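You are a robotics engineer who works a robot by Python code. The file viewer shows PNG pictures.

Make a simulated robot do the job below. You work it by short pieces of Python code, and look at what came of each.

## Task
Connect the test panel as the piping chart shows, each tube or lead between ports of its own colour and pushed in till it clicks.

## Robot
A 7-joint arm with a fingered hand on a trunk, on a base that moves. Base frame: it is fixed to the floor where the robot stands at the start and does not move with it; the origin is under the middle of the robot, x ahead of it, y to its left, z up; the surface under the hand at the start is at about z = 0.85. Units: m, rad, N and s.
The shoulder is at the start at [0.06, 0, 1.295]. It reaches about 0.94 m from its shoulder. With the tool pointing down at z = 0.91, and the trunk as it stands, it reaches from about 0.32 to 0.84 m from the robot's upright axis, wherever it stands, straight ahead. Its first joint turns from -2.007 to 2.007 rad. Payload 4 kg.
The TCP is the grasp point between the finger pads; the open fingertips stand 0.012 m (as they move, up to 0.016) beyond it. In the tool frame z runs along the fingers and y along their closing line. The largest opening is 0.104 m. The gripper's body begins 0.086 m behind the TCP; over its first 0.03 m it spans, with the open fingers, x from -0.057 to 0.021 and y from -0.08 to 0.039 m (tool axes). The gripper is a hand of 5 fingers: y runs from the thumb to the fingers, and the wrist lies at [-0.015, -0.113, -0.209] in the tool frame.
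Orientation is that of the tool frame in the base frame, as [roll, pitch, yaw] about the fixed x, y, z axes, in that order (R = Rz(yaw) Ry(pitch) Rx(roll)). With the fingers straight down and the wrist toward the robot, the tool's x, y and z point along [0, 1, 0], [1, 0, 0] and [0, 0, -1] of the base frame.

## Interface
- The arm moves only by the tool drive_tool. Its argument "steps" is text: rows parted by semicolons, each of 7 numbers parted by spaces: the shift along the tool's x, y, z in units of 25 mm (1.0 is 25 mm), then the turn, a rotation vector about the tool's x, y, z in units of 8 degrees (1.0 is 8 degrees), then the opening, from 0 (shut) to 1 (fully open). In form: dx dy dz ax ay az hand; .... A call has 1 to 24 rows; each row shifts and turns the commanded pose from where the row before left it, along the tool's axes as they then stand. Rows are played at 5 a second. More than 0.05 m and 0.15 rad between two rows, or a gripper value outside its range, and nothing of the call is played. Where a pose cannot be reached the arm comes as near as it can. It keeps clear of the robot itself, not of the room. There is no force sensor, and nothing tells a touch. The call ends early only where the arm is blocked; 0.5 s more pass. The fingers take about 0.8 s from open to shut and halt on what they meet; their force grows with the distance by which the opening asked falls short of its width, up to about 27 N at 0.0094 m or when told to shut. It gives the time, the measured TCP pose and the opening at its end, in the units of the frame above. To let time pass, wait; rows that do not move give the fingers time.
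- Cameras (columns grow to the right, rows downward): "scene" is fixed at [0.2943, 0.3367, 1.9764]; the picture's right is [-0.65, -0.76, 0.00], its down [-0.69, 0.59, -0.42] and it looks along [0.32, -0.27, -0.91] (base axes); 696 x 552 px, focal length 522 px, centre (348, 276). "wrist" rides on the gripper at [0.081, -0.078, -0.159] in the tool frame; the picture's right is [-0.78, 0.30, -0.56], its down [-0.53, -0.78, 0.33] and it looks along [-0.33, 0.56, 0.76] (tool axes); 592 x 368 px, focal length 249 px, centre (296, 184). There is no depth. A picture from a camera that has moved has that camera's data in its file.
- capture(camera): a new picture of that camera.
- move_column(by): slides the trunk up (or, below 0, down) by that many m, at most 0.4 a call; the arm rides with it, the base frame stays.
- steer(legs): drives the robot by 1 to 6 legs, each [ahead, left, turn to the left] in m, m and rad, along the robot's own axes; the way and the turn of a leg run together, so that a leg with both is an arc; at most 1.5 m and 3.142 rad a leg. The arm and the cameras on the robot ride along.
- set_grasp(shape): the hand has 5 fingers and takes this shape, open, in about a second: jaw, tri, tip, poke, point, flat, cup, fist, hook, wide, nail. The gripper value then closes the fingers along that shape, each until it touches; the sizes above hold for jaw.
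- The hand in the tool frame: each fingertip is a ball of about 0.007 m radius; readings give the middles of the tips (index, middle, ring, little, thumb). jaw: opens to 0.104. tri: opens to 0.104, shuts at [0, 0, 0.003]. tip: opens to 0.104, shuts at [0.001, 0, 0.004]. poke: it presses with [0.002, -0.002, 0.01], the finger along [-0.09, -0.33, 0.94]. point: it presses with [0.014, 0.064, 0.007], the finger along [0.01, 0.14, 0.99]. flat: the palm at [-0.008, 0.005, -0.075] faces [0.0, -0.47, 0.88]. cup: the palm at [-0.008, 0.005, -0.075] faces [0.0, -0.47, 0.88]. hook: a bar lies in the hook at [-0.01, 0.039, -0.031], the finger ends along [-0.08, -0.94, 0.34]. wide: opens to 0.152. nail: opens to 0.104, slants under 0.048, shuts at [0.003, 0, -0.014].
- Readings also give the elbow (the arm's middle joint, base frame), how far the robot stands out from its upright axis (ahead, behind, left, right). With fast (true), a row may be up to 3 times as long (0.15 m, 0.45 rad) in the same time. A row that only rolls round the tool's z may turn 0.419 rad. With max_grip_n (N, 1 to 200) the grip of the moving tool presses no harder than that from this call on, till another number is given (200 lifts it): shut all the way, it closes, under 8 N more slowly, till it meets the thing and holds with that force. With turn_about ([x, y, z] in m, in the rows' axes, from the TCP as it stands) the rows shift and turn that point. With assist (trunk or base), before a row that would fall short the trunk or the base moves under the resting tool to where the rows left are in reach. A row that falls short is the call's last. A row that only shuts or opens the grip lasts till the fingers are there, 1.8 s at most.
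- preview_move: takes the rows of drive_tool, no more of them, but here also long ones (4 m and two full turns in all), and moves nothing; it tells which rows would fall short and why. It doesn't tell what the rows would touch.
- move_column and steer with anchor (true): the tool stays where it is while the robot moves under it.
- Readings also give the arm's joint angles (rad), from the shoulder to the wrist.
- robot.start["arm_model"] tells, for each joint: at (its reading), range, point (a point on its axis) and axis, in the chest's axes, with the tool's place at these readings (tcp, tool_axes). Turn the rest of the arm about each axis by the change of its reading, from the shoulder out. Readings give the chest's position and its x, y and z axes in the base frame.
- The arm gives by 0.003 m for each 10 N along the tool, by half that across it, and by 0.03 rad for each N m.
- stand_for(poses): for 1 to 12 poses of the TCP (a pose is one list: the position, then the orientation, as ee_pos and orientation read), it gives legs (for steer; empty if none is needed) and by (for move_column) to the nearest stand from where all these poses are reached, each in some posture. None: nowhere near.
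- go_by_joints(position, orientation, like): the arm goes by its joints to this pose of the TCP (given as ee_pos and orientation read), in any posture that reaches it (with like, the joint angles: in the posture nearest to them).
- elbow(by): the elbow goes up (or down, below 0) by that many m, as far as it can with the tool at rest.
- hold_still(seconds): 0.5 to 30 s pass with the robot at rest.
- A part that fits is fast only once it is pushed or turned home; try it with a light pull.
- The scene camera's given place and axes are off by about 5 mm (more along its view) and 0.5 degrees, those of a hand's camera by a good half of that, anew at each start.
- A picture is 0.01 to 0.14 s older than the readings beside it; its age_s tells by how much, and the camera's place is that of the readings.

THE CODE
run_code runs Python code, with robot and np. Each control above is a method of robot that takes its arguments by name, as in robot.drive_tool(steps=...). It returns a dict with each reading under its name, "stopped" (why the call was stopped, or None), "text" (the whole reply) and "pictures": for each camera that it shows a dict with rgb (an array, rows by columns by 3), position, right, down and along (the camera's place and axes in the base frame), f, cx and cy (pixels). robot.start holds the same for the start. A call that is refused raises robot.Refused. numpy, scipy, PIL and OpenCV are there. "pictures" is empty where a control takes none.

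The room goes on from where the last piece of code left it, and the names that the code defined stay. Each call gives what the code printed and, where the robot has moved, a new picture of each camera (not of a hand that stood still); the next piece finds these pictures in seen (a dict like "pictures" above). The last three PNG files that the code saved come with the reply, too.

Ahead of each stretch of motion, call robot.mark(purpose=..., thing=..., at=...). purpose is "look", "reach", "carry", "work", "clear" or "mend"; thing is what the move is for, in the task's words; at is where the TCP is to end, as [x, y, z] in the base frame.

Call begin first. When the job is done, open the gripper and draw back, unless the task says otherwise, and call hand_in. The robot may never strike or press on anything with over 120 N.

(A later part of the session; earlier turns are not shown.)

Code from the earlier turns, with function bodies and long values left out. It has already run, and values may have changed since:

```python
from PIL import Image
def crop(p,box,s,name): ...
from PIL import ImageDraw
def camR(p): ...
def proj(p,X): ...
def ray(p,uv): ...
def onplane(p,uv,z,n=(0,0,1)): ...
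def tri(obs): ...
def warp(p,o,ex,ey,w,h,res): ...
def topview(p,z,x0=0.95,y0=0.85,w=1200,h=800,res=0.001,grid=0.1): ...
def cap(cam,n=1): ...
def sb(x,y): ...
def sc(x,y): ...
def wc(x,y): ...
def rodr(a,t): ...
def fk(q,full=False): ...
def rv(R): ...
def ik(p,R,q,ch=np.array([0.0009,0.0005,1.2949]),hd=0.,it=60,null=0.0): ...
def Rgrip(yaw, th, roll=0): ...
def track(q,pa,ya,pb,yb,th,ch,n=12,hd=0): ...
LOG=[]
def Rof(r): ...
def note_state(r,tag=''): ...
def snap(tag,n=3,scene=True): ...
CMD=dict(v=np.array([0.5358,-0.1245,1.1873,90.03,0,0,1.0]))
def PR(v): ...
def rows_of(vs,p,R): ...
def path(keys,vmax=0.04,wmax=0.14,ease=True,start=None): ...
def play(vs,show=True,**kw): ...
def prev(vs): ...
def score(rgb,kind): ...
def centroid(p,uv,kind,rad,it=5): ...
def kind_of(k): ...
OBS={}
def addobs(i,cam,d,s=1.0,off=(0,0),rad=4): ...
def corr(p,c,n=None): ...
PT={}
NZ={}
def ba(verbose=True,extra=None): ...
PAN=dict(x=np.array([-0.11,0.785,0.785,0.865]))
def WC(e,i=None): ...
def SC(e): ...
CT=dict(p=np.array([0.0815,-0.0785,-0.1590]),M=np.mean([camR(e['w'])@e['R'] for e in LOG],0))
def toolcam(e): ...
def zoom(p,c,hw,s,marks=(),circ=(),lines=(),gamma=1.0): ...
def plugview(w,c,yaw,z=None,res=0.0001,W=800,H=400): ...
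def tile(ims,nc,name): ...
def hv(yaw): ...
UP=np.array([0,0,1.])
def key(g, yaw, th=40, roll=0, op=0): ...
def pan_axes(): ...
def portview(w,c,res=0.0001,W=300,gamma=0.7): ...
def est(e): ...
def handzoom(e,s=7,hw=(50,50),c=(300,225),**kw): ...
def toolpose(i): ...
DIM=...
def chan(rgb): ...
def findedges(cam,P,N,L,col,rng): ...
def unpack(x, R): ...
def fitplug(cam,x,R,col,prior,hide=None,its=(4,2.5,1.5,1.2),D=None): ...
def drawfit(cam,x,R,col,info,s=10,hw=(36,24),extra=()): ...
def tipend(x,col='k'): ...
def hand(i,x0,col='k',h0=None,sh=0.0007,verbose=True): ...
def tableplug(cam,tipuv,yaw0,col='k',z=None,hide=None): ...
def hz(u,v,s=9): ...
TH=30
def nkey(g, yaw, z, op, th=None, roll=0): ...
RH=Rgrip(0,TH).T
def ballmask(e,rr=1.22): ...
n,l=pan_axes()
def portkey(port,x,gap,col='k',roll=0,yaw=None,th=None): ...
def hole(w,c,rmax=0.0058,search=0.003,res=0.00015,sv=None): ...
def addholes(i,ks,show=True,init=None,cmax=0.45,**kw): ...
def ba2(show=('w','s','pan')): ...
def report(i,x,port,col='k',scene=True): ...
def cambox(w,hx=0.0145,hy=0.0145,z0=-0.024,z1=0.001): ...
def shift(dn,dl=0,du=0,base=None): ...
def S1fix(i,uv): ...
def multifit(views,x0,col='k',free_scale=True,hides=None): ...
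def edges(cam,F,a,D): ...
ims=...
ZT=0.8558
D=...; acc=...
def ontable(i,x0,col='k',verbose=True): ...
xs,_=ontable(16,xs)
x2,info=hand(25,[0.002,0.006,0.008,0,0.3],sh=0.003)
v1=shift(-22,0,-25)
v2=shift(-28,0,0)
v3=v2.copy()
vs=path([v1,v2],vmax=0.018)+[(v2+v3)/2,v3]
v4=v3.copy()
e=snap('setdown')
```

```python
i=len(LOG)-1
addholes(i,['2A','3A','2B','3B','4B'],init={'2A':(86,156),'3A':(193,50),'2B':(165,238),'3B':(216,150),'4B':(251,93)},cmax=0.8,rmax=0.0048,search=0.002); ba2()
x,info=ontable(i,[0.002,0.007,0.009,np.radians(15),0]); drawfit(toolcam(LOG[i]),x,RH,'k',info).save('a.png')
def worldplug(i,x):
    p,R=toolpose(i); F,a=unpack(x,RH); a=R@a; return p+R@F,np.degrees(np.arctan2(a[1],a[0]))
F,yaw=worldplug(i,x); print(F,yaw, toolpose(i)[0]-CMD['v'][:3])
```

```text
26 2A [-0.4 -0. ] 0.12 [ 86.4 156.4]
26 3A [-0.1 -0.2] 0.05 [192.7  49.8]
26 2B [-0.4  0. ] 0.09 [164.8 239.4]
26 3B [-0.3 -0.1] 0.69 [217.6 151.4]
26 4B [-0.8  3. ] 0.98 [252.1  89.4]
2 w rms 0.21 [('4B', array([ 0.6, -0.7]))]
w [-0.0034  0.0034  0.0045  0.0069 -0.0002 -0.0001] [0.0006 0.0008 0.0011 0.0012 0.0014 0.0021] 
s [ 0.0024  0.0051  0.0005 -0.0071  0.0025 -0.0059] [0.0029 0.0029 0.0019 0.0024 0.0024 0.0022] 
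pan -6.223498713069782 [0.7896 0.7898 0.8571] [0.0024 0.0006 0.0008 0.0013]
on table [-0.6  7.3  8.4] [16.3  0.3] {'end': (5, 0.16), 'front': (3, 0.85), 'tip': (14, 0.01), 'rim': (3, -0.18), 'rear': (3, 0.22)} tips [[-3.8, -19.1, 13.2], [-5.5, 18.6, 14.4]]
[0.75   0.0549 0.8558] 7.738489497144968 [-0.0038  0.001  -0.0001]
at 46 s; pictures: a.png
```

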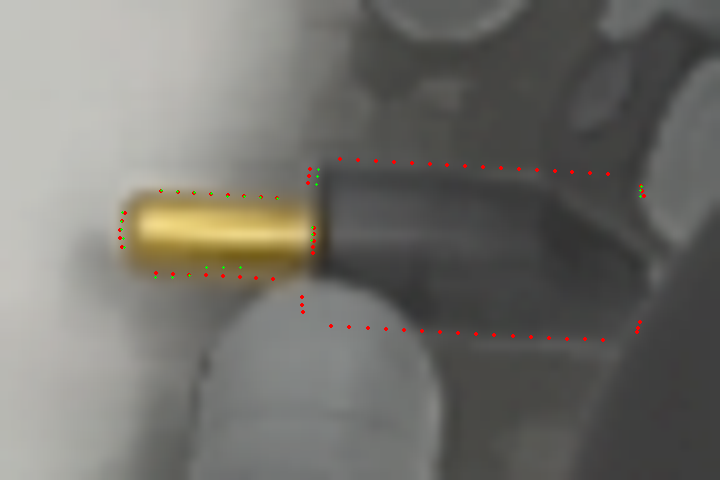

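```python
A_=np.array([e['R'].T@(e['w']['position']-e['p']) for e in LOG]); print(A_.mean(0),A_.std(0)); CT['p']=A_.mean(0); CT['M']=np.mean([camR(e['w'])@e['R'] for e in LOG],0)
x,info=ontable(i,x); F,yaw=worldplug(i,x); off=toolpose(i)[0]-CMD['v'][:3]; print(F,yaw,off)
def gripkey(F,yaw,z,op,back=0.015,off=None):
    off=OFF if off is None else off
    a=hv(yaw); lf=np.cross(UP,a); p=np.array(F)-a*(back-0.0047)-lf*0.0015-off; return [p[0],p[1],z,yaw,TH,0,op]
OFF=np.array([-0.0015,-0.0003,0])
kz=gripkey(F,yaw-3,0.8462,0.21,off=off); ku=np.array(kz); ku[2]=0.851; km=(CMD['v']+ku)/2; km[2]=0.851
ks=np.array(kz); ks[6]=0
robot.mark(purpose='mend',thing='black tube, first plug',at=list(kz[:3]))
r=play([km,ku,np.array(kz)]); e=snap('re_down'); 
r=play([ks],max_grip_n=5); e=snap('re_shut'); i=len(LOG)-1
xs,info=ontable(i,[0.0105,0.004,0.0095,0.05,0])
tile([handzoom(LOG[-2]),drawfit(toolcam(e),xs,RH,'k',info)],2,'a.png')
```

```text
[ 0.0809 -0.0797 -0.1595] [0.0008 0.0007 0.0009]
on table [-1.7  8.8  8.6] [13.7  0.2] {'end': (5, -0.13), 'front': (3, 0.23), 'rear': (3, -0.11), 'tip': (12, -0.11)} tips [[-3.8, -19.1, 13.2], [-5.5, 18.6, 14.4]]
[0.7498 0.0553 0.8558] 5.076426294014391 [-0.0031 -0.0003 -0.0003]
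t 47.0 pos [0.7419 0.0539 0.8462] err mm [-0.8  0.2  0. ] deg [ 0.27  0.22 -0.2 ] open 0.0218 q [-0.7   1.36 -0.75  1.71  2.36 -0.09 -0.11] elb [0.4617, 0.3372, 1.2758] chest [0.1424, 0.1211, 1.2053]
t 48.5 pos [0.7421 0.0539 0.846 ] err mm [-0.6  0.2 -0.2] deg [ 0.22  0.1  -0.28] open 0.0081 q [-0.7   1.36 -0.75  1.71  2.36 -0.09 -0.1 ] elb [0.4628, 0.3403, 1.2789] chest [0.1424, 0.1211, 1.2052]
on table [7.3 5.3 9.5] [13.7  0.1] {'end': (5, -0.4), 'body': (6, 0.07), 'front': (6, 0.05), 'tip': (16, -0.22), 'rim': (5, 0.17), 'rear': (1, -0.5)} tips [[-4.1, -10.0, 13.9], [-4.5, 14.5, 13.9]]
at 49 s; pictures: scene, wrist, a.png
```

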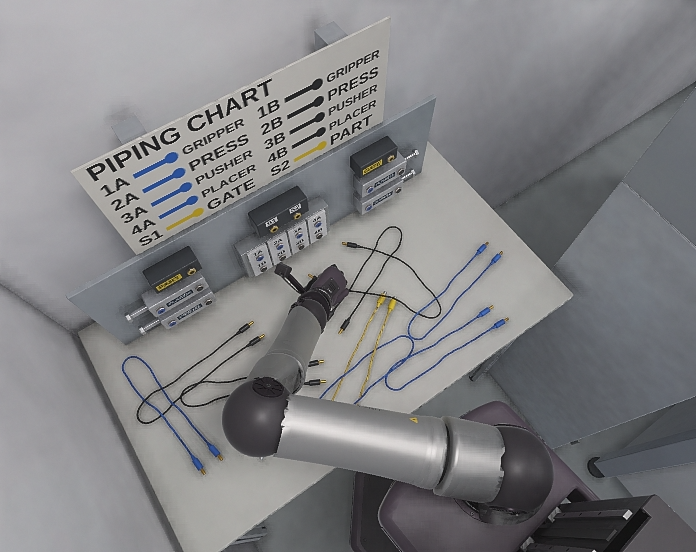

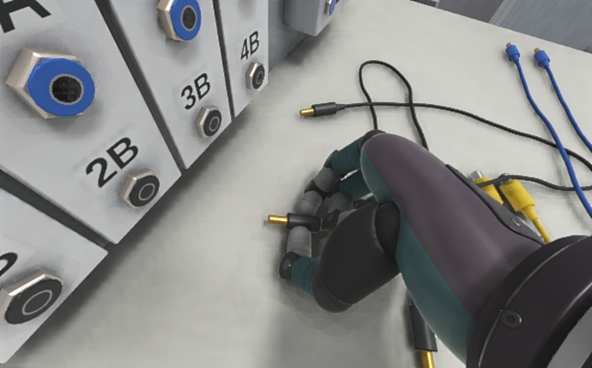

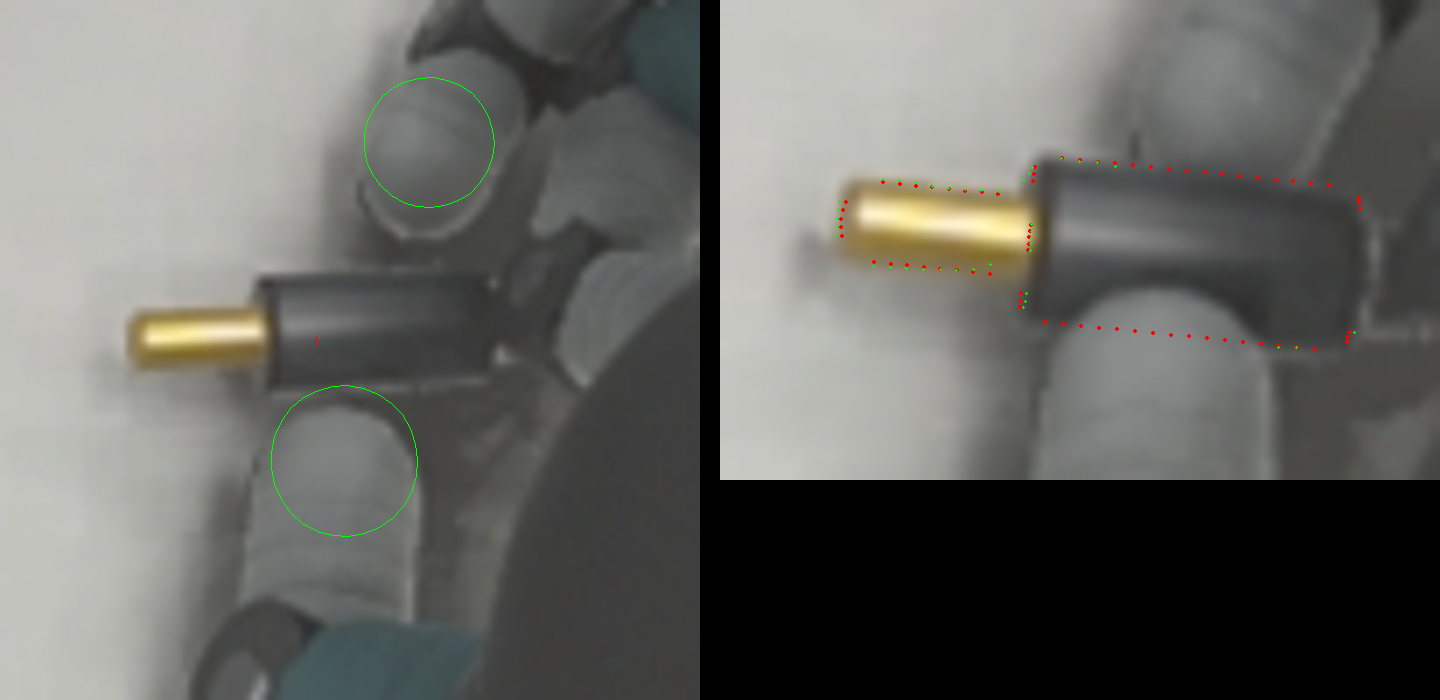

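```python
robot.mark(purpose='carry',thing='black tube, first plug to 3B',at=list(PT['3B']-0.012*n))
v=CMD['v'].copy(); v[2]+=0.024
r=play(path([v],vmax=0.008,ease=False)); e=snap('re_lift'); i=len(LOG)-1; x,info=hand(i,xs,sh=0.001); im1=drawfit(toolcam(e),x,RH,'k',info)
v=CMD['v'].copy(); v[2]+=0.012
r=play(path([v],vmax=0.004,ease=False),max_grip_n=20); e=snap('re_20'); i=len(LOG)-1; x,info=hand(i,x,sh=0.001); print(r['fingertips'])
tile([im1,drawfit(toolcam(e),x,RH,'k',info),handzoom(LOG[-2]),handzoom(e)],2,'a.png')
```

```text
t 49.9 pos [0.7416 0.0542 0.8684] err mm [-1.1  0.5 -1.8] deg [ 0.22  0.21 -0.28] open 0.0077 q [-0.69  1.29 -0.75  1.74  2.33 -0.11 -0.13] elb [0.4562, 0.3349, 1.3016] chest [0.1424, 0.1211, 1.2052]
in hand [ 7.2  6.  11.2] [14.1  4.3] {'end': (5, -0.04), 'body': (9, -0.01), 'front': (6, 0.21), 'tip': (16, -0.07), 'rim': (5, -0.02), 'rear': (6, 0.03)} tips [[-4.1, -10.0, 13.9], [-4.5, 14.5, 13.9]]
t 51.3 pos [0.7417 0.0534 0.8819] err mm [-1.  -0.3 -0.3] deg [ 0.22  0.1  -0.28] open 0.0065 q [-0.69  1.25 -0.74  1.76  2.31 -0.12 -0.14] elb [0.4539, 0.33, 1.3175] chest [0.1424, 0.1211, 1.2053]
in hand [ 7.1  6.2 13. ] [11.8  6.5] {'end': (5, 0.09), 'body': (6, 0.0), 'front': (6, -0.05), 'tip': (16, -0.12), 'rim': (5, -0.08), 'rear': (6, -0.05)} tips [[-3.2, -7.3, 14.8], [-5.4, 12.8, 14.0]]
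[[0.0046, 0.0073, -0.0144], [-0.0091, -0.002, -0.0575], [-0.0249, -0.0033, -0.065], [-0.0369, -0.0055, -0.0707], [0.0023, -0.0128, -0.0148]]
at 51 s; pictures: scene, wrist, a.png
```

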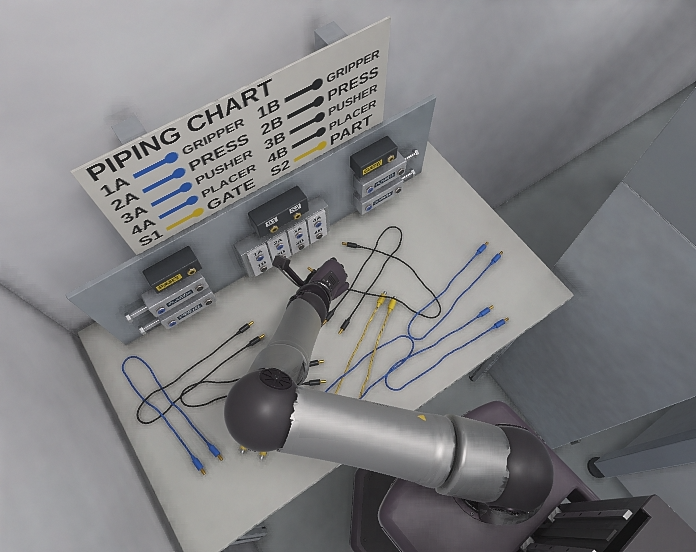

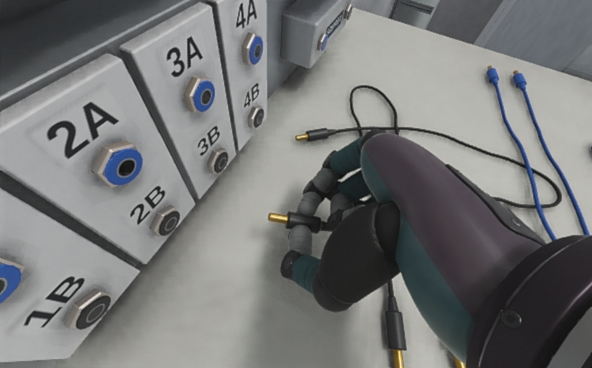

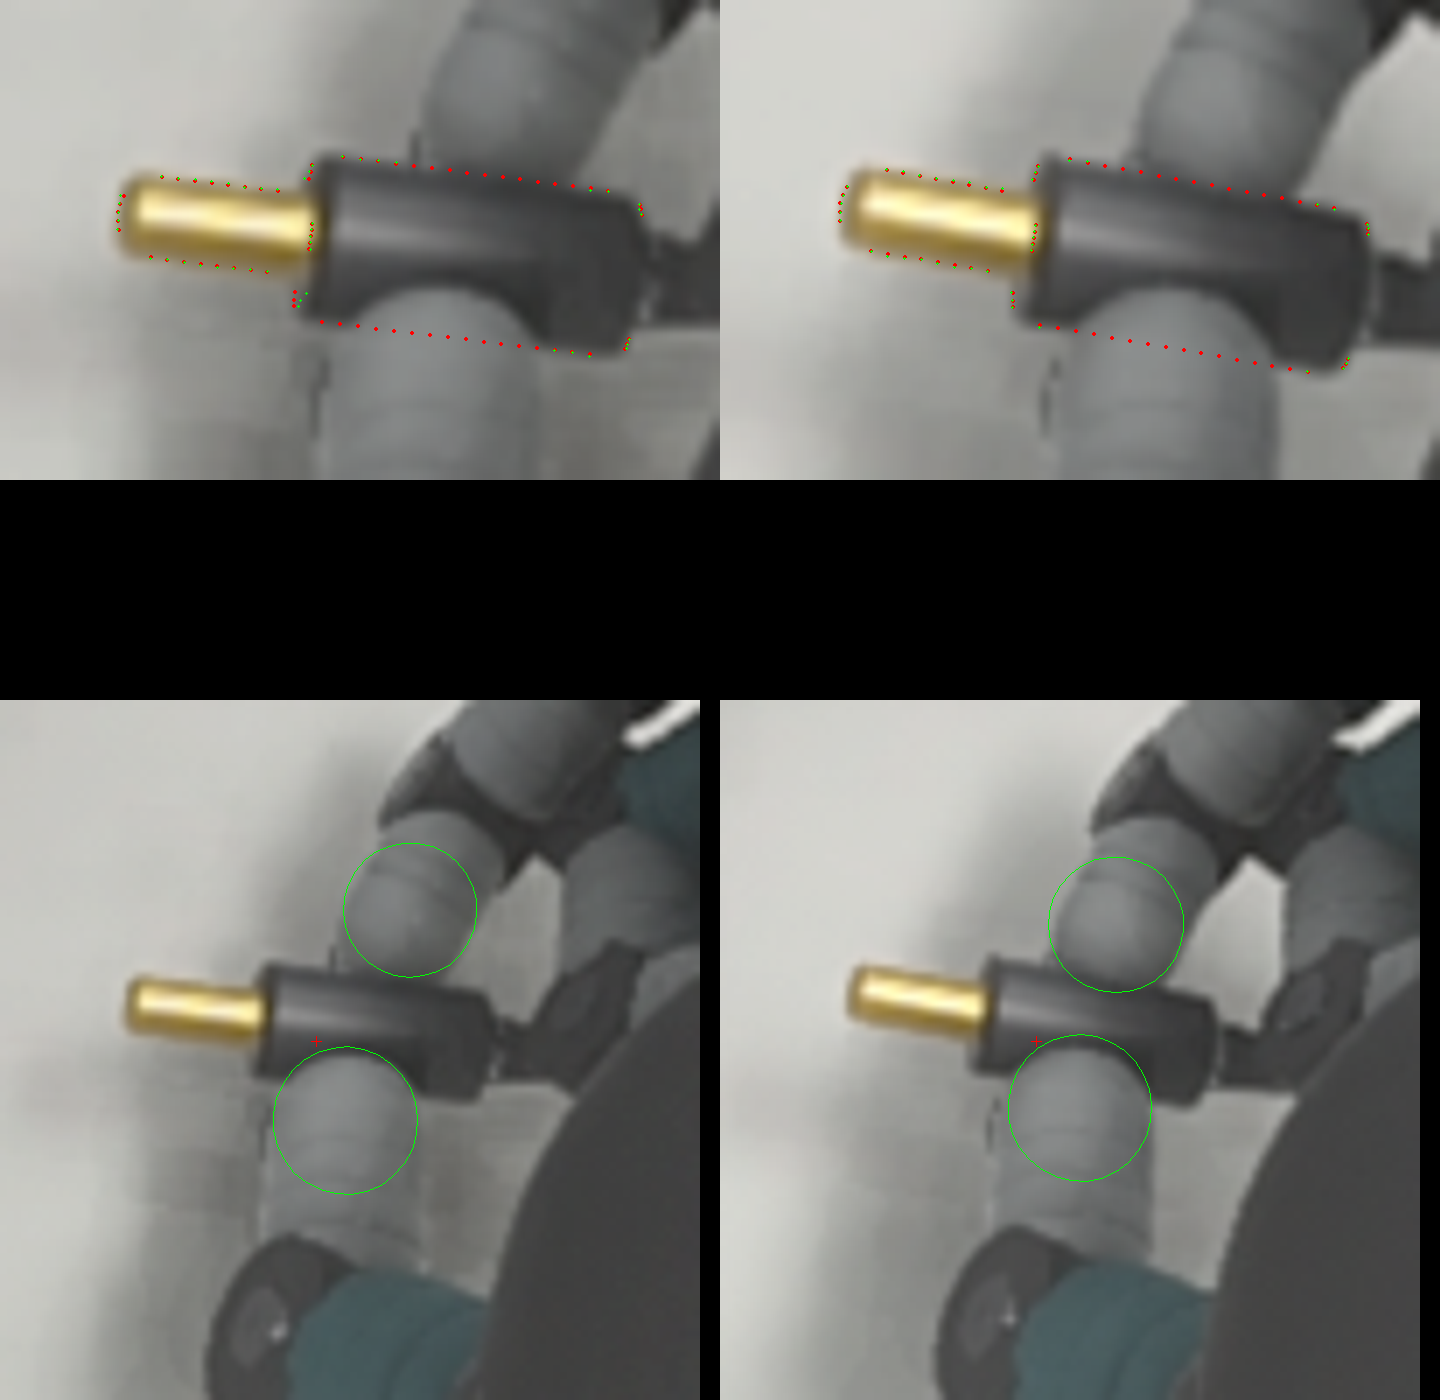

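```python
v1=CMD['v'].copy(); v1[:3]=[0.730,0.045,0.853]; v1[3]=14; v3=v1.copy(); v3[2]=0.8470; v4=v3.copy(); v4[6]=0.24
robot.mark(purpose='mend',thing='black tube, first plug',at=list(v3[:3]))
v5=v4.copy(); v5[2]=0.853; v5[3]=24; v5[:3]-=0.003*hv(24)
r=play(path([v1],vmax=0.012)+[v3,v4,v5],max_grip_n=200); e=snap('setdown2'); i=len(LOG)-1
handzoom(e,s=8).save('a.png')
```

```text
Traceback (most recent call last):
  File "code51", line 5, in <module>
    r=play(path([v1],vmax=0.012)+[v3,v4,v5],max_grip_n=200); e=snap('setdown2'); i=len(LOG)-1
  File "code8", line 30, in play
    r=robot.drive_tool(steps='; '.join(rows),**kw); CMD['v']=np.array(ch[-1],float); note_state(r)
Refused: row 7 steps farther than a row can; nothing moved
at 51 s; pictures: scene, wrist
```

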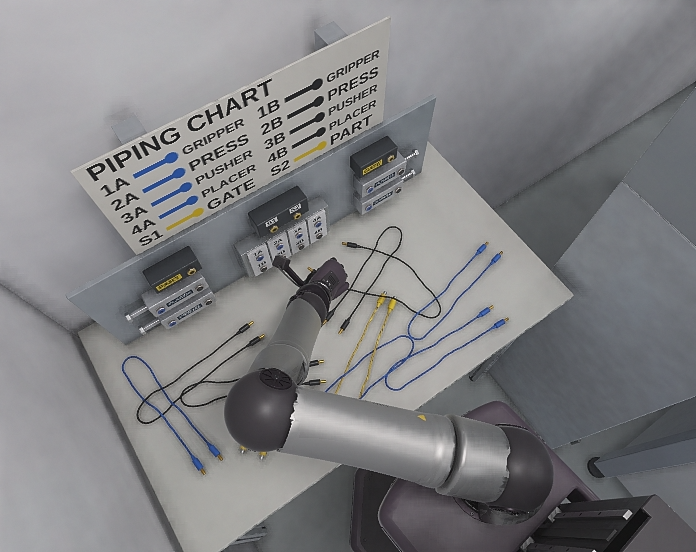

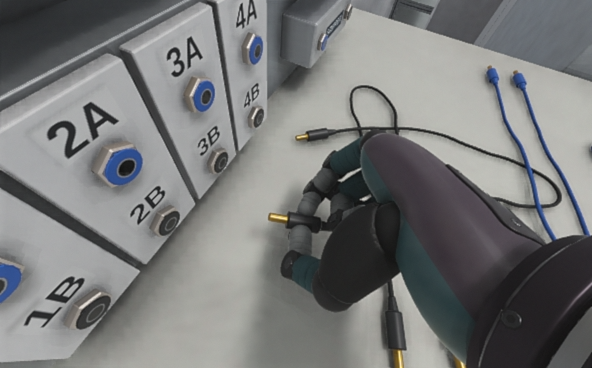

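```python
r=play(path([v1],vmax=0.012)+[v3,v4,(v4+v5)/2,v5],max_grip_n=20); e=snap('setdown2'); i=len(LOG)-1
handzoom(e,s=8).save('a.png')
```

```text
t 54.0 pos [0.7256 0.0435 0.8531] err mm [-1.7 -0.3  0.1] deg [-0.01  0.22 -0.  ] open 0.0255 q [-0.87  1.71 -1.11  1.87  2.59  0.57 -0.26] elb [0.4222, 0.3821, 1.1596] chest [0.1413, 0.1216, 1.2105]
at 54 s; pictures: scene, wrist, a.png
```

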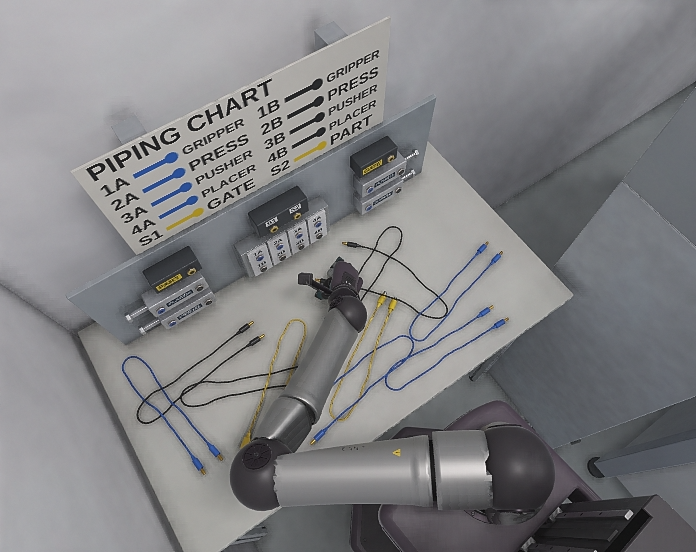

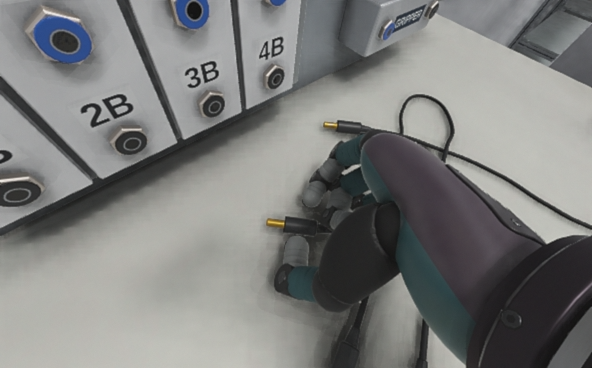

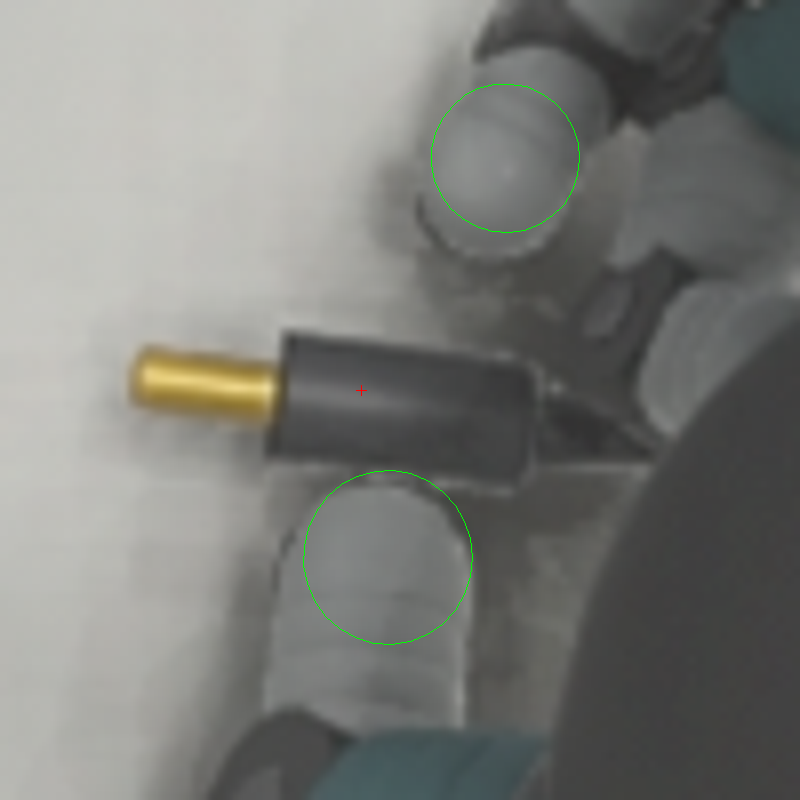

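```python
CT['p']=np.array([0.081,-0.078,-0.159])
i=len(LOG)-1; addholes(i,['2A','2B','3B','4B','3A'],cmax=0.5,rmax=0.0048,search=0.002,show=False); ba2(())
x,info=ontable(i,[0.010,0.005,0.003,np.radians(12),0]); F,yaw=worldplug(i,x); off=toolpose(i)[0]-CMD['v'][:3]; print(F,yaw,off)
kz=gripkey(F,yaw+5,0.8460,0.21,off=off,back=0.0145); ku=np.array(kz); ku[2]=0.852
ks=np.array(kz); ks[6]=0
robot.mark(purpose='mend',thing='black tube, first plug',at=list(kz[:3]))
r=play(path([ku],wmax=0.12,ease=False)+[np.array(kz)]); e=snap('re_down'); x,info=ontable(len(LOG)-1,[0.0105,0.002,0.0095,-0.05,0])
handzoom(e,s=8).save('a.png')
```

```text
2 w rms 0.21 [('4B', array([ 0.6, -0.7]))]
on table [9.  4.2 3.4] [11.8  0.3] {'end': (5, 0.08), 'body': (24, 0.09), 'front': (6, -0.1), 'tip': (16, 0.01), 'rim': (5, -0.09), 'rear': (2, -0.14)} tips [[-5.0, -19.9, 13.5], [-5.9, 21.1, 13.9]]
[0.7312 0.0523 0.8558] 35.71603868258164 [-0.0025  0.0011 -0.0006]
t 55.3 pos [0.7262 0.0434 0.8454] err mm [-1.1 -0.3 -0.6] deg [ 0.04  0.23 -0.05] open 0.0207 q [-0.82  1.88 -1.2   1.87  2.77  0.92 -0.48] elb [0.4261, 0.3612, 1.1034] chest [0.1414, 0.1215, 1.2104]
on table [ 9.5  0.7 10.4] [-5.   0.3] {'end': (5, -0.14), 'body': (29, 0.01), 'front': (6, 0.15), 'tip': (16, -0.03), 'rim': (5, 0.09), 'rear': (3, 0.23)} tips [[-4.0, -17.7, 12.7], [-5.5, 19.2, 14.1]]
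at 55 s; pictures: scene, wrist, a.png
```

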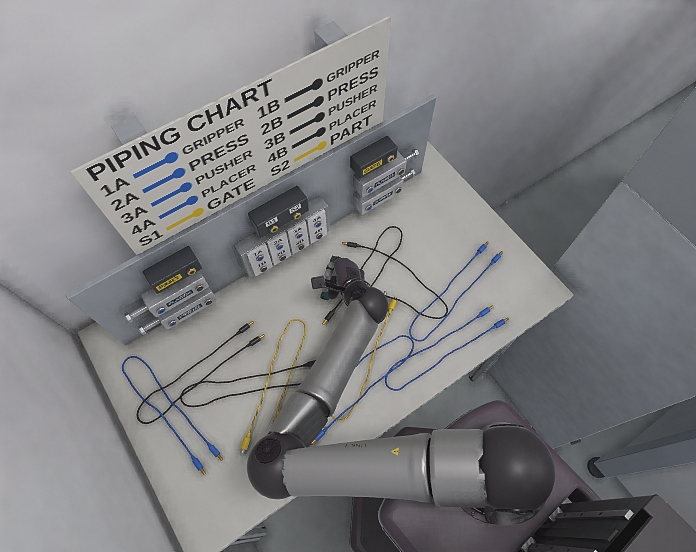

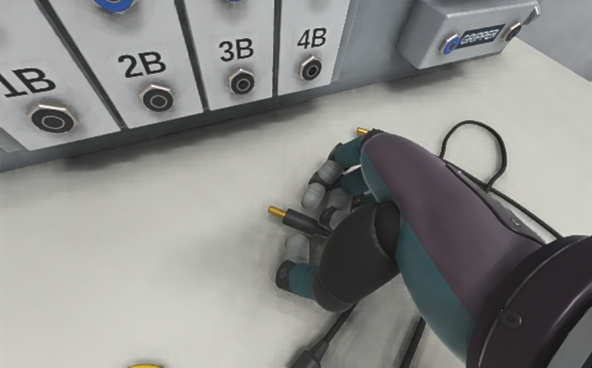

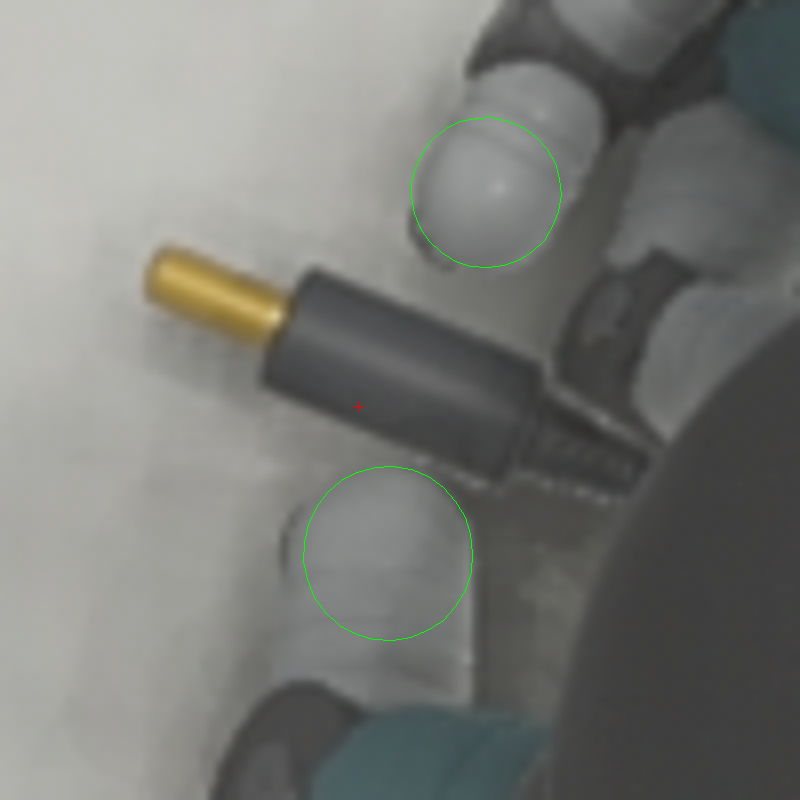

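```python
v=CMD['v'].copy(); v[2]-=0.001; ks=v.copy(); ks[6]=0
r=play([v,ks],max_grip_n=5); e=snap('shut'); xs,info=ontable(len(LOG)-1,x); im0=drawfit(toolcam(e),xs,RH,'k',info)
robot.mark(purpose='carry',thing='black tube, first plug to 3B',at=list(PT['3B']-0.012*n))
v=CMD['v'].copy(); v[2]+=0.018
r=play(path([v],vmax=0.008,ease=False)); e=snap('lift'); x,info=hand(len(LOG)-1,xs,sh=0.001); im1=drawfit(toolcam(e),x,RH,'k',info)
n,l=pan_axes(); PY=np.degrees(PAN['x'][0]); BIAS=np.array([0.002,0.0,0.0005])
kk=portkey('3B',x,0.010); k1=np.array(portkey('3B',x,0.035,yaw=kk[3]+14)); k1[2]-=0.008; print(kk)
r=play(path([k1,kk],vmax=0.02,wmax=0.1),max_grip_n=20); e=snap('pre3B'); i=len(LOG)-1
x,info=hand(i,x,sh=0.002); s=SC(e)
tile([im0,im1,drawfit(toolcam(e),x,RH,'k',info),zoom(s,proj(s,PT['3B']),(24,16),15,gamma=0.7)],2,'a.png')
```

```text
t 56.4 pos [0.7256 0.0455 0.8427] err mm [-1.7  1.8 -2.3] deg [ 0.04  0.31 -0.08] open 0.0107 q [-0.81  1.86 -1.18  1.87  2.77  0.91 -0.5 ] elb [0.4297, 0.3643, 1.108] chest [0.142, 0.121, 1.2105]
on table [ 9.4  2.4 10.8] [-1.8  0.2] {'end': (5, -0.08), 'body': (11, -0.11), 'front': (6, 0.03), 'tip': (16, -0.01), 'rim': (5, 0.06), 'rear': (1, -0.07)} tips [[-3.2, -9.9, 14.3], [-6.1, 14.4, 13.7]]
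t 57.8 pos [0.7256 0.0431 0.8611] err mm [-1.7 -0.6 -1.9] deg [-0.07  0.36 -0.11] open 0.0067 q [-0.81  1.83 -1.21  1.9   2.73  0.92 -0.5 ] elb [0.4314, 0.3643, 1.1196] chest [0.142, 0.1211, 1.2105]
in hand [ 9.5  2.4 10.6] [-2.4  0.1] {'end': (5, -0.07), 'body': (9, 0.06), 'front': (6, -0.01), 'tip': (16, 0.31), 'rim': (5, -0.05), 'rear': (4, -0.07)} tips [[-4.1, -8.6, 12.7], [-5.3, 13.6, 14.0]]
[np.float64(0.7687359508659201), np.float64(0.047964860894721996), np.float64(0.9073108843430548), np.float64(-3.8461991779439595), np.float64(29.889276084995426), 0, 0]
t 60.1 pos [0.7661 0.0485 0.9063] err mm [-2.6  0.5 -1. ] deg [ 0.05  0.26 -0.03] open 0.0047 q [-0.48  1.11 -0.5   1.64  2.17 -0.4  -0.14] elb [0.4768, 0.2639, 1.3654] chest [0.1424, 0.1209, 1.2105]
in hand [10.1  4.2 11.5] [3.3 3.6] {'end': (5, 0.05), 'body': (8, -0.11), 'front': (6, -0.11), 'tip': (16, -0.01), 'rim': (5, 0.06), 'rear': (6, 0.02)} tips [[-2.2, -8.5, 13.2], [-4.7, 12.6, 14.6]]
at 60 s; pictures: scene, wrist, a.png
```

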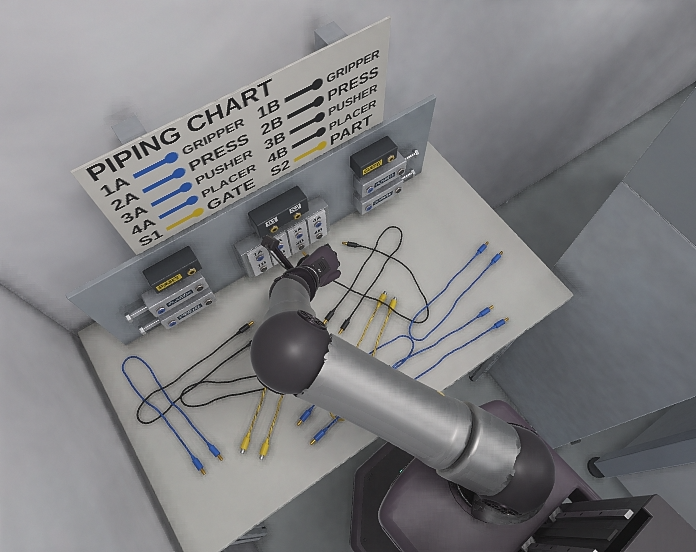

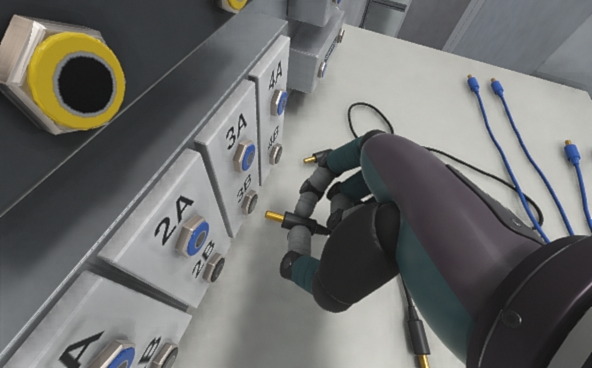

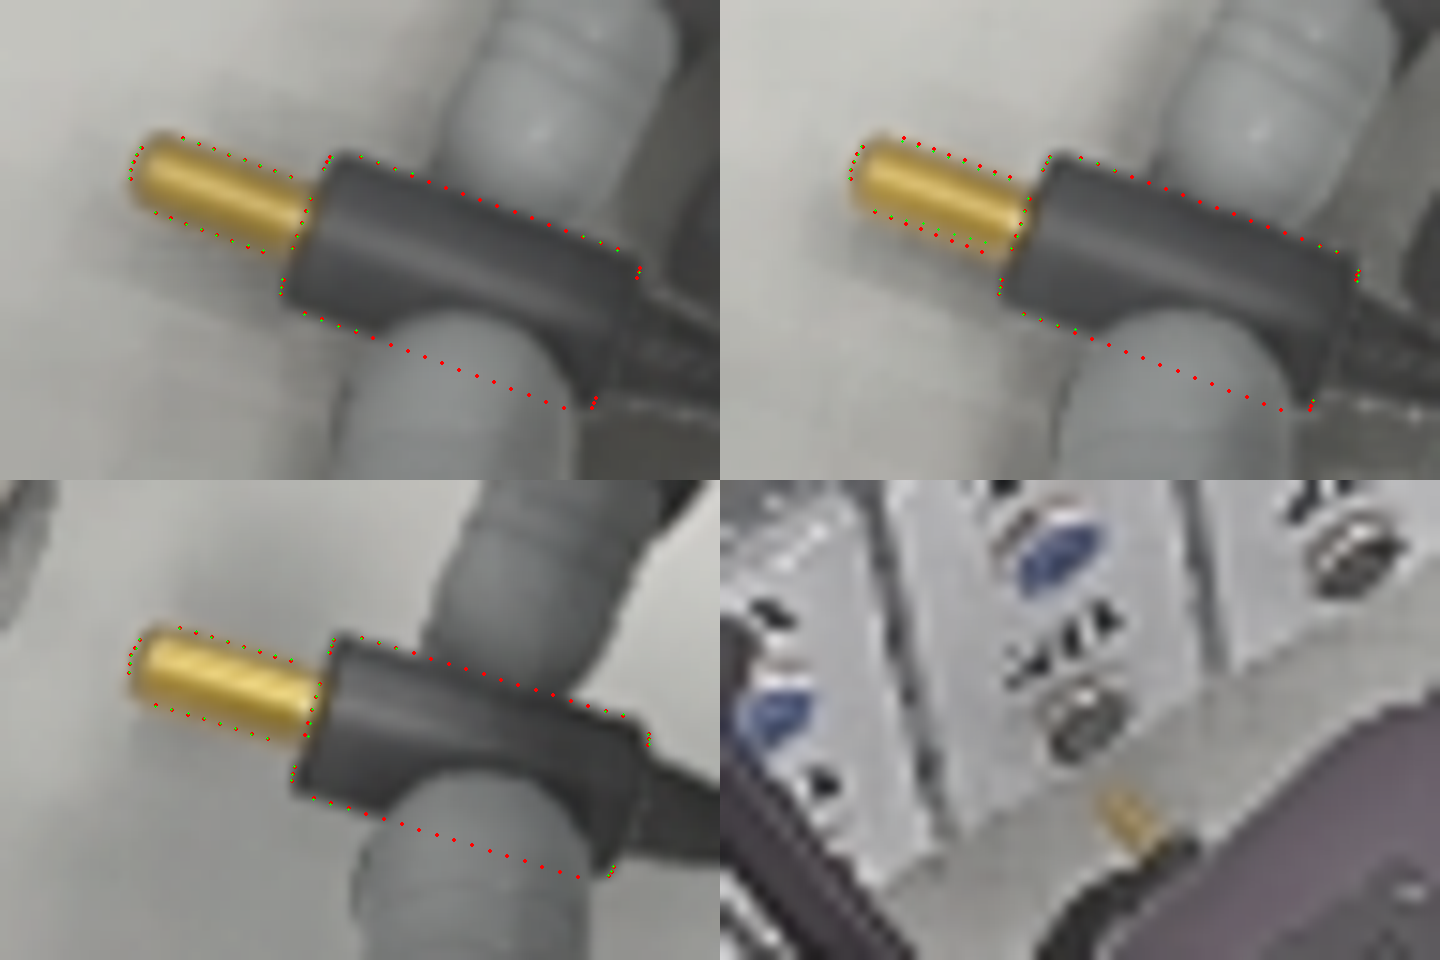

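```python
def locate(i,ks,cmax=1.3,show=False):
    # holes near their predicted places; twice, so that the second pass starts well
    for ps in range(2):
        ims=addholes(i,ks,cmax=cmax,rmax=0.0048,search=0.0015,sv=0.005 if ps==0 else 0.003,show=show and ps==1); ba(False)
    w=WC(LOG[i],i); print('resid',{k:(proj(w,PT[k])-OBS[(i,'w',k)]).round(1).tolist() for k in ks if (i,'w',k) in OBS},'nz',NZ.get(i)); return ims
ims=addholes(i,['S1'],init={'S1':(86,84)},search=0.002); ba(False)
ims+=locate(i,['2A','3A','2B','3B','1A'],show=True); tile(ims,6,'a.png')
x,info=hand(i,x,sh=0.002); d,F,a=report(i,x,'3B')
s=SC(LOG[i]); zoom(s,proj(s,F+a*0.012),(12,12),32,gamma=0.7,marks=[F,F+a*0.0135,PT['3B'],PT['3A']]).save('b.png')
```

```text
35 S1 [-0.6 -0.5] 0.03 [88.3 85.9]
35 2A [0. 0.] 0.17 [200.5 239.5]
35 3A [-0.1  0.1] 0.58 [250.7 158.1]
35 2B [-0.1 -0.1] 0.49 [219.5 270.3]
35 3B [ 0.9 -0.4] 0.83 [253.3 205.9]
35 1A [1.8 3.3] 2.11 [109.9 381.1]
resid {'2A': [-0.1, 0.1], '3A': [-0.1, 0.4], '2B': [-0.2, 0.2], '3B': [0.5, -1.3]} nz [ 0.0001  0.0002 -0.001   0.0003 -0.     -0.0001]
in hand [ 9.9  4.2 11.5] [3.3 3.6] {'end': (5, 0.05), 'body': (8, -0.11), 'front': (6, -0.11), 'tip': (16, -0.01), 'rim': (5, 0.06), 'rear': (6, 0.02)} tips [[-2.2, -8.5, 13.2], [-4.7, 12.6, 14.6]]
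tip end - hole (in, left, up) mm [-10.9   4.3   2. ]  heading/pitch deg [5.7 3.2]
 scene: px off [0.11 0.02] -> shift mm [ 0.1 -0.3 -0.6]
at 60 s; pictures: a.png, b.png
```

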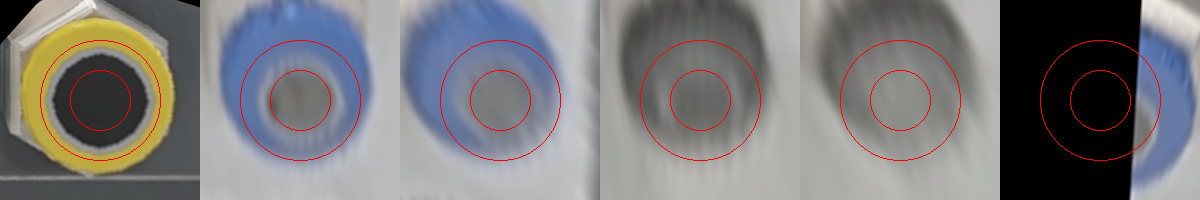

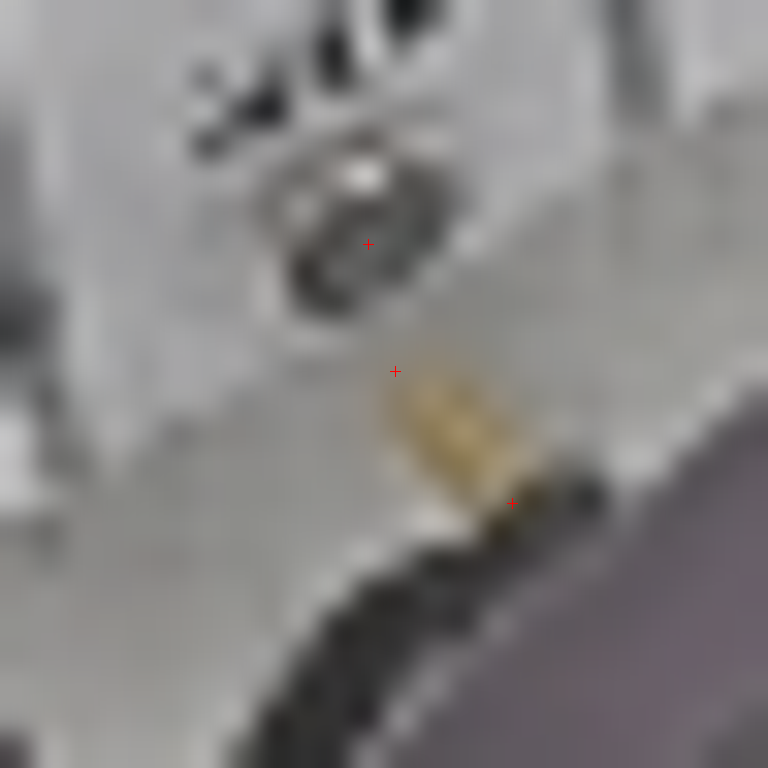

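```python
OBS.pop((35,'w','3B')); ba(False)
n,l=pan_axes(); B=np.array([n,l,UP]); w3=WC(LOG[3],3); s0=SC(LOG[0])
def frontview(w,d,l0=0.62,z0=1.16,W=1800,H=640,res=0.0005):
    im=Image.fromarray((255*(warp(w,n*d+l*l0+UP*z0,-l,-UP,W,H,res)/255.)**0.8).astype(np.uint8)); dr=ImageDraw.Draw(im)
    for y in np.arange(-0.3,0.65,0.05):
        j=(l0-y)/res; dr.text((j+2,2),'%.2f'%y,fill='red')
        for z in np.arange(0.85,1.2,0.05): ii=(z0-z)/res; dr.ellipse([j-1,ii-1,j+1,ii+1],fill='red')
    for z in np.arange(0.85,1.2,0.05): dr.text((2,(z0-z)/res),'%.2f'%z,fill='red')
    return im
tile([frontview(w3,0.7955),frontview(s0,0.7955)],1,'a.png')
for k in ['1B','2B','3B','4B','1A','2A','3A','4A','S1','S2','LlA','LlB','LuA','LuB','PART','RlA','RlB','RuA','RuB','GATE']: print(k,B@PT[k])
```

```text
1B [0.79   0.2334 0.9176]
2B [0.7897 0.1832 0.9175]
3B [0.7898 0.133  0.9174]
4B [0.7897 0.0827 0.9174]
1A [0.7895 0.2332 0.9709]
2A [0.7897 0.1833 0.9707]
3A [0.7896 0.133  0.9707]
4A [0.7894 0.0827 0.9708]
S1 [0.7899 0.1862 1.0501]
S2 [0.7897 0.1299 1.0502]
LlA [0.7891 0.4613 0.9159]
LlB [0.7896 0.374  0.916 ]
LuA [0.7888 0.4599 0.9909]
LuB [0.7898 0.3741 0.991 ]
PART [0.7897 0.3699 1.0666]
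RlA [ 0.789  -0.0585  0.9149]
RlB [ 0.7896 -0.1465  0.9149]
RuA [ 0.7889 -0.0587  0.99  ]
RuB [ 0.7896 -0.1464  0.99  ]
GATE [ 0.7895 -0.1108  1.0651]
at 60 s; pictures: a.png
```

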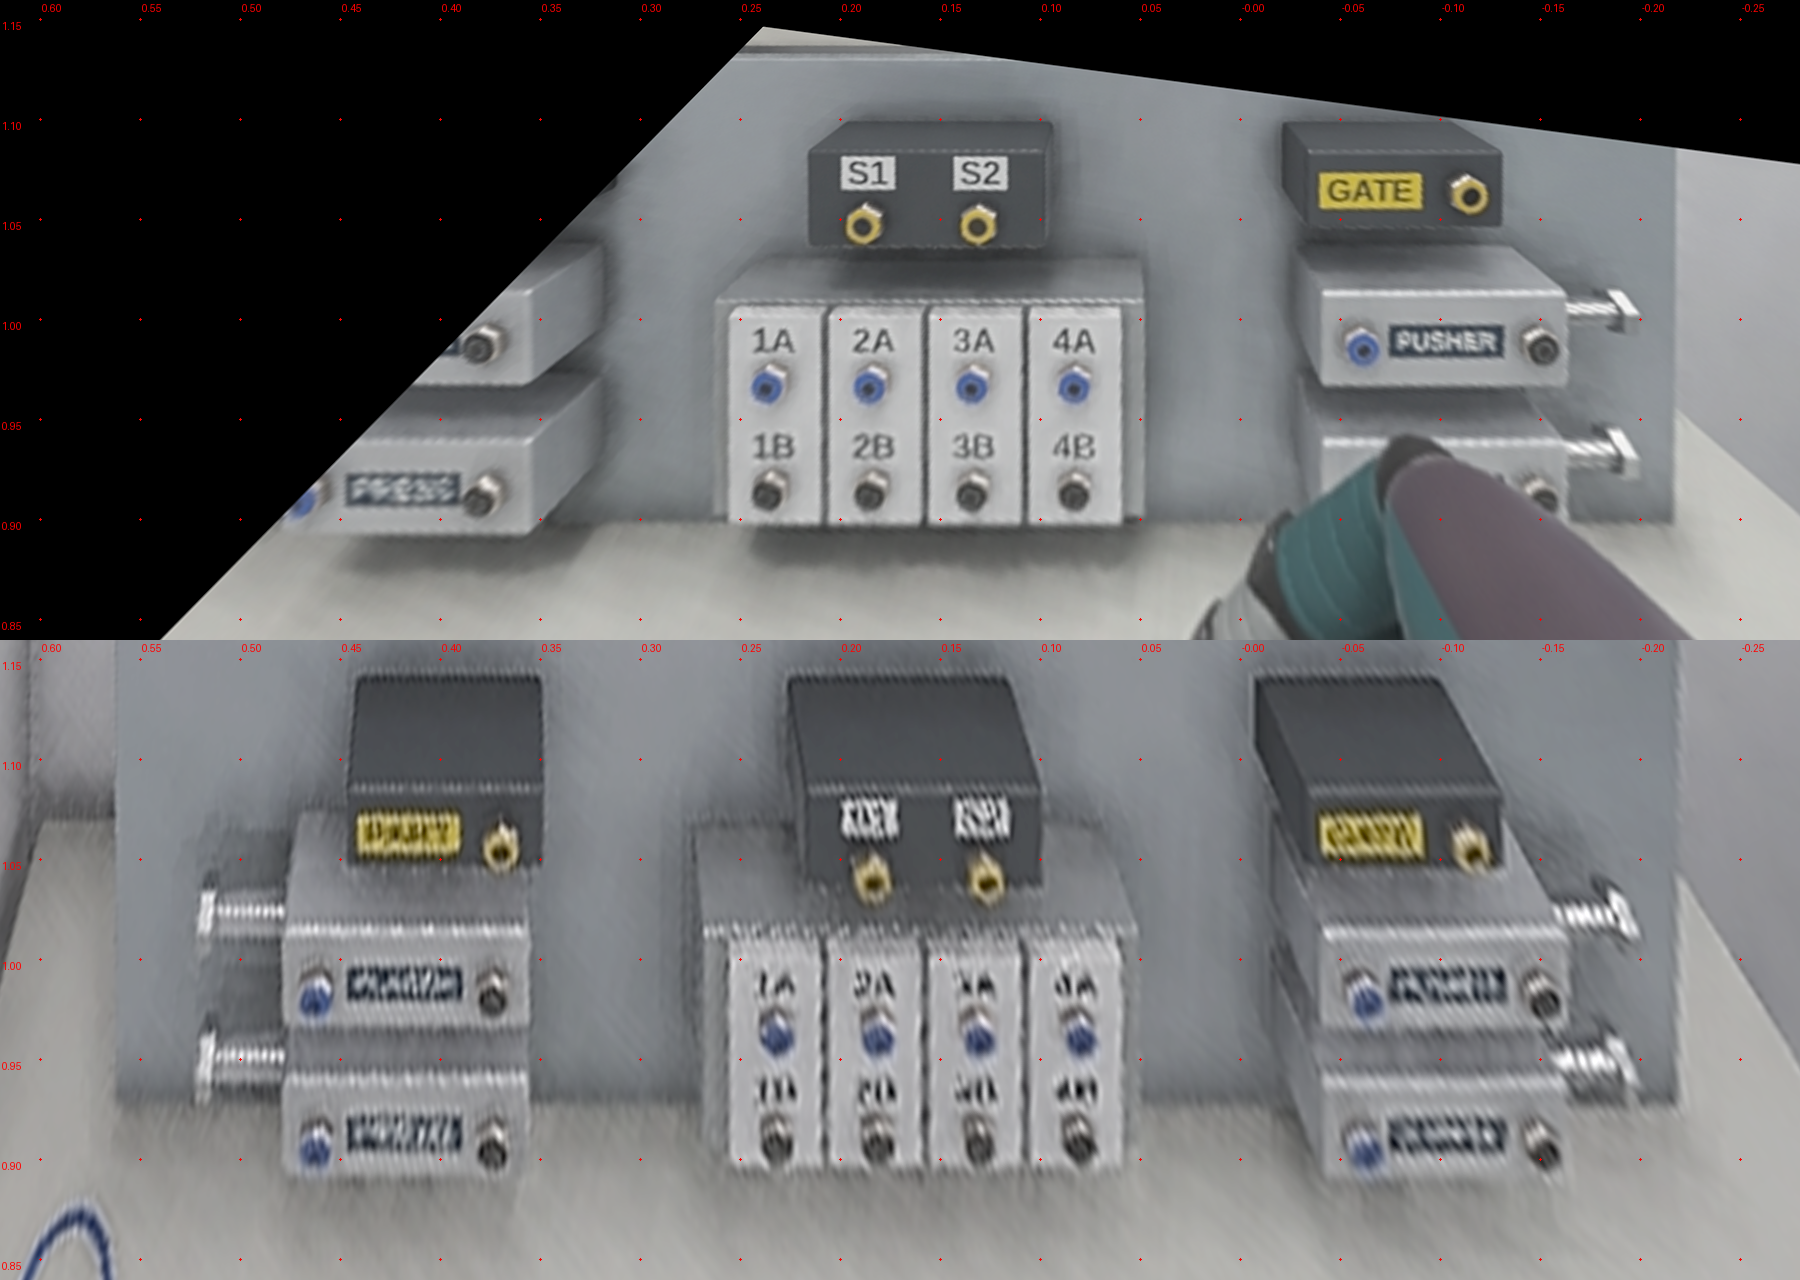

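```python
BLK=[(0.7955,0.097,0.216,1.036,1.086),(0.7955,-0.131,-0.033,1.046,1.086),(0.7955,0.349,0.447,1.046,1.086),(0.7955,0.05,0.265,0.897,1.012),(0.7955,-0.163,-0.04,0.89,1.015),(0.7955,0.355,0.48,0.89,1.015),(0.824,-0.26,0.6,0.85,1.38)]
def camclear(v,off=None):
    p,R=PR(v); p=p+(OFF if off is None else off); q=dict(position=p+R@CT['p']); M=CT['M']@R.T
    g=np.array([[a,b,c] for a in np.linspace(-.0125,.0125,5) for b in np.linspace(-.0125,.0125,5) for c in np.linspace(-.022,0.001,5)])
    X=(g@M+q['position'])@B.T; o=[]
    for n0,l0,l1,z0,z1 in BLK:
        dd=np.stack([n0-X[:,0],np.maximum(l0-X[:,1],X[:,1]-l1),np.maximum(z0-X[:,2],X[:,2]-z1)],1)
        o.append((np.linalg.norm(np.maximum(dd,0),axis=1)+np.minimum(dd.max(1),0)).min())
    return round(min(o)*1e3,1)
def aim(i,x,port,depth,col='k',dyaw=0,dth=0,droll=0,dl=0,du=0,v0=None):
    # command that puts the tip's end at 'depth' mm in the hole, from the picture i taken at command v0
    v0=CMD['v'] if v0 is None else v0; p,R=toolpose(i); p0,R0=PR(v0); v=v0.copy(); v[3]+=dyaw; v[4]+=dth; v[5]+=droll
    R1=R@R0.T@PR(v)[1]; v[:3]=PT[port]+(depth*n+dl*l+du*UP)*1e-3-R1@tipend(x,col)-(p-p0); return v
i=len(LOG)-1; x,info=hand(i,x,sh=0.002); d,F,a=report(i,x,'3B'); OFF=toolpose(i)[0]-CMD['v'][:3]; print(OFF)
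for dy,dt,dr in [(0,0,0),(-3,0,0),(-4,-1,0),(-5.7,-3.2,0),(-5.7,-3.2,15),(-5.7,-3.2,-15)]: print(dy,dt,dr,camclear(aim(i,x,'3B',15.5,dyaw=dy,dth=dt,droll=dr)))
```

```text
in hand [ 9.8  4.2 11.6] [3.3 3.6] {'end': (5, 0.05), 'body': (8, -0.11), 'front': (6, -0.11), 'tip': (16, -0.01), 'rim': (5, 0.05), 'rear': (6, 0.02)} tips [[-2.2, -8.5, 13.2], [-4.7, 12.6, 14.6]]
tip end - hole (in, left, up) mm [-10.7   4.5   1.8]  heading/pitch deg [5.7 3.1]
 scene: px off [ 0.15 -0.  ] -> shift mm [ 0.2 -0.4 -0.8]
[-0.0031  0.0013 -0.0003]
0 0 0 9.9
-3 0 0 6.6
-4 -1 0 3.2
-5.7 -3.2 0 -3.0
-5.7 -3.2 15 7.1
-5.7 -3.2 -15 19.5
at 60 s; pictures: none, as the robot has not moved
```

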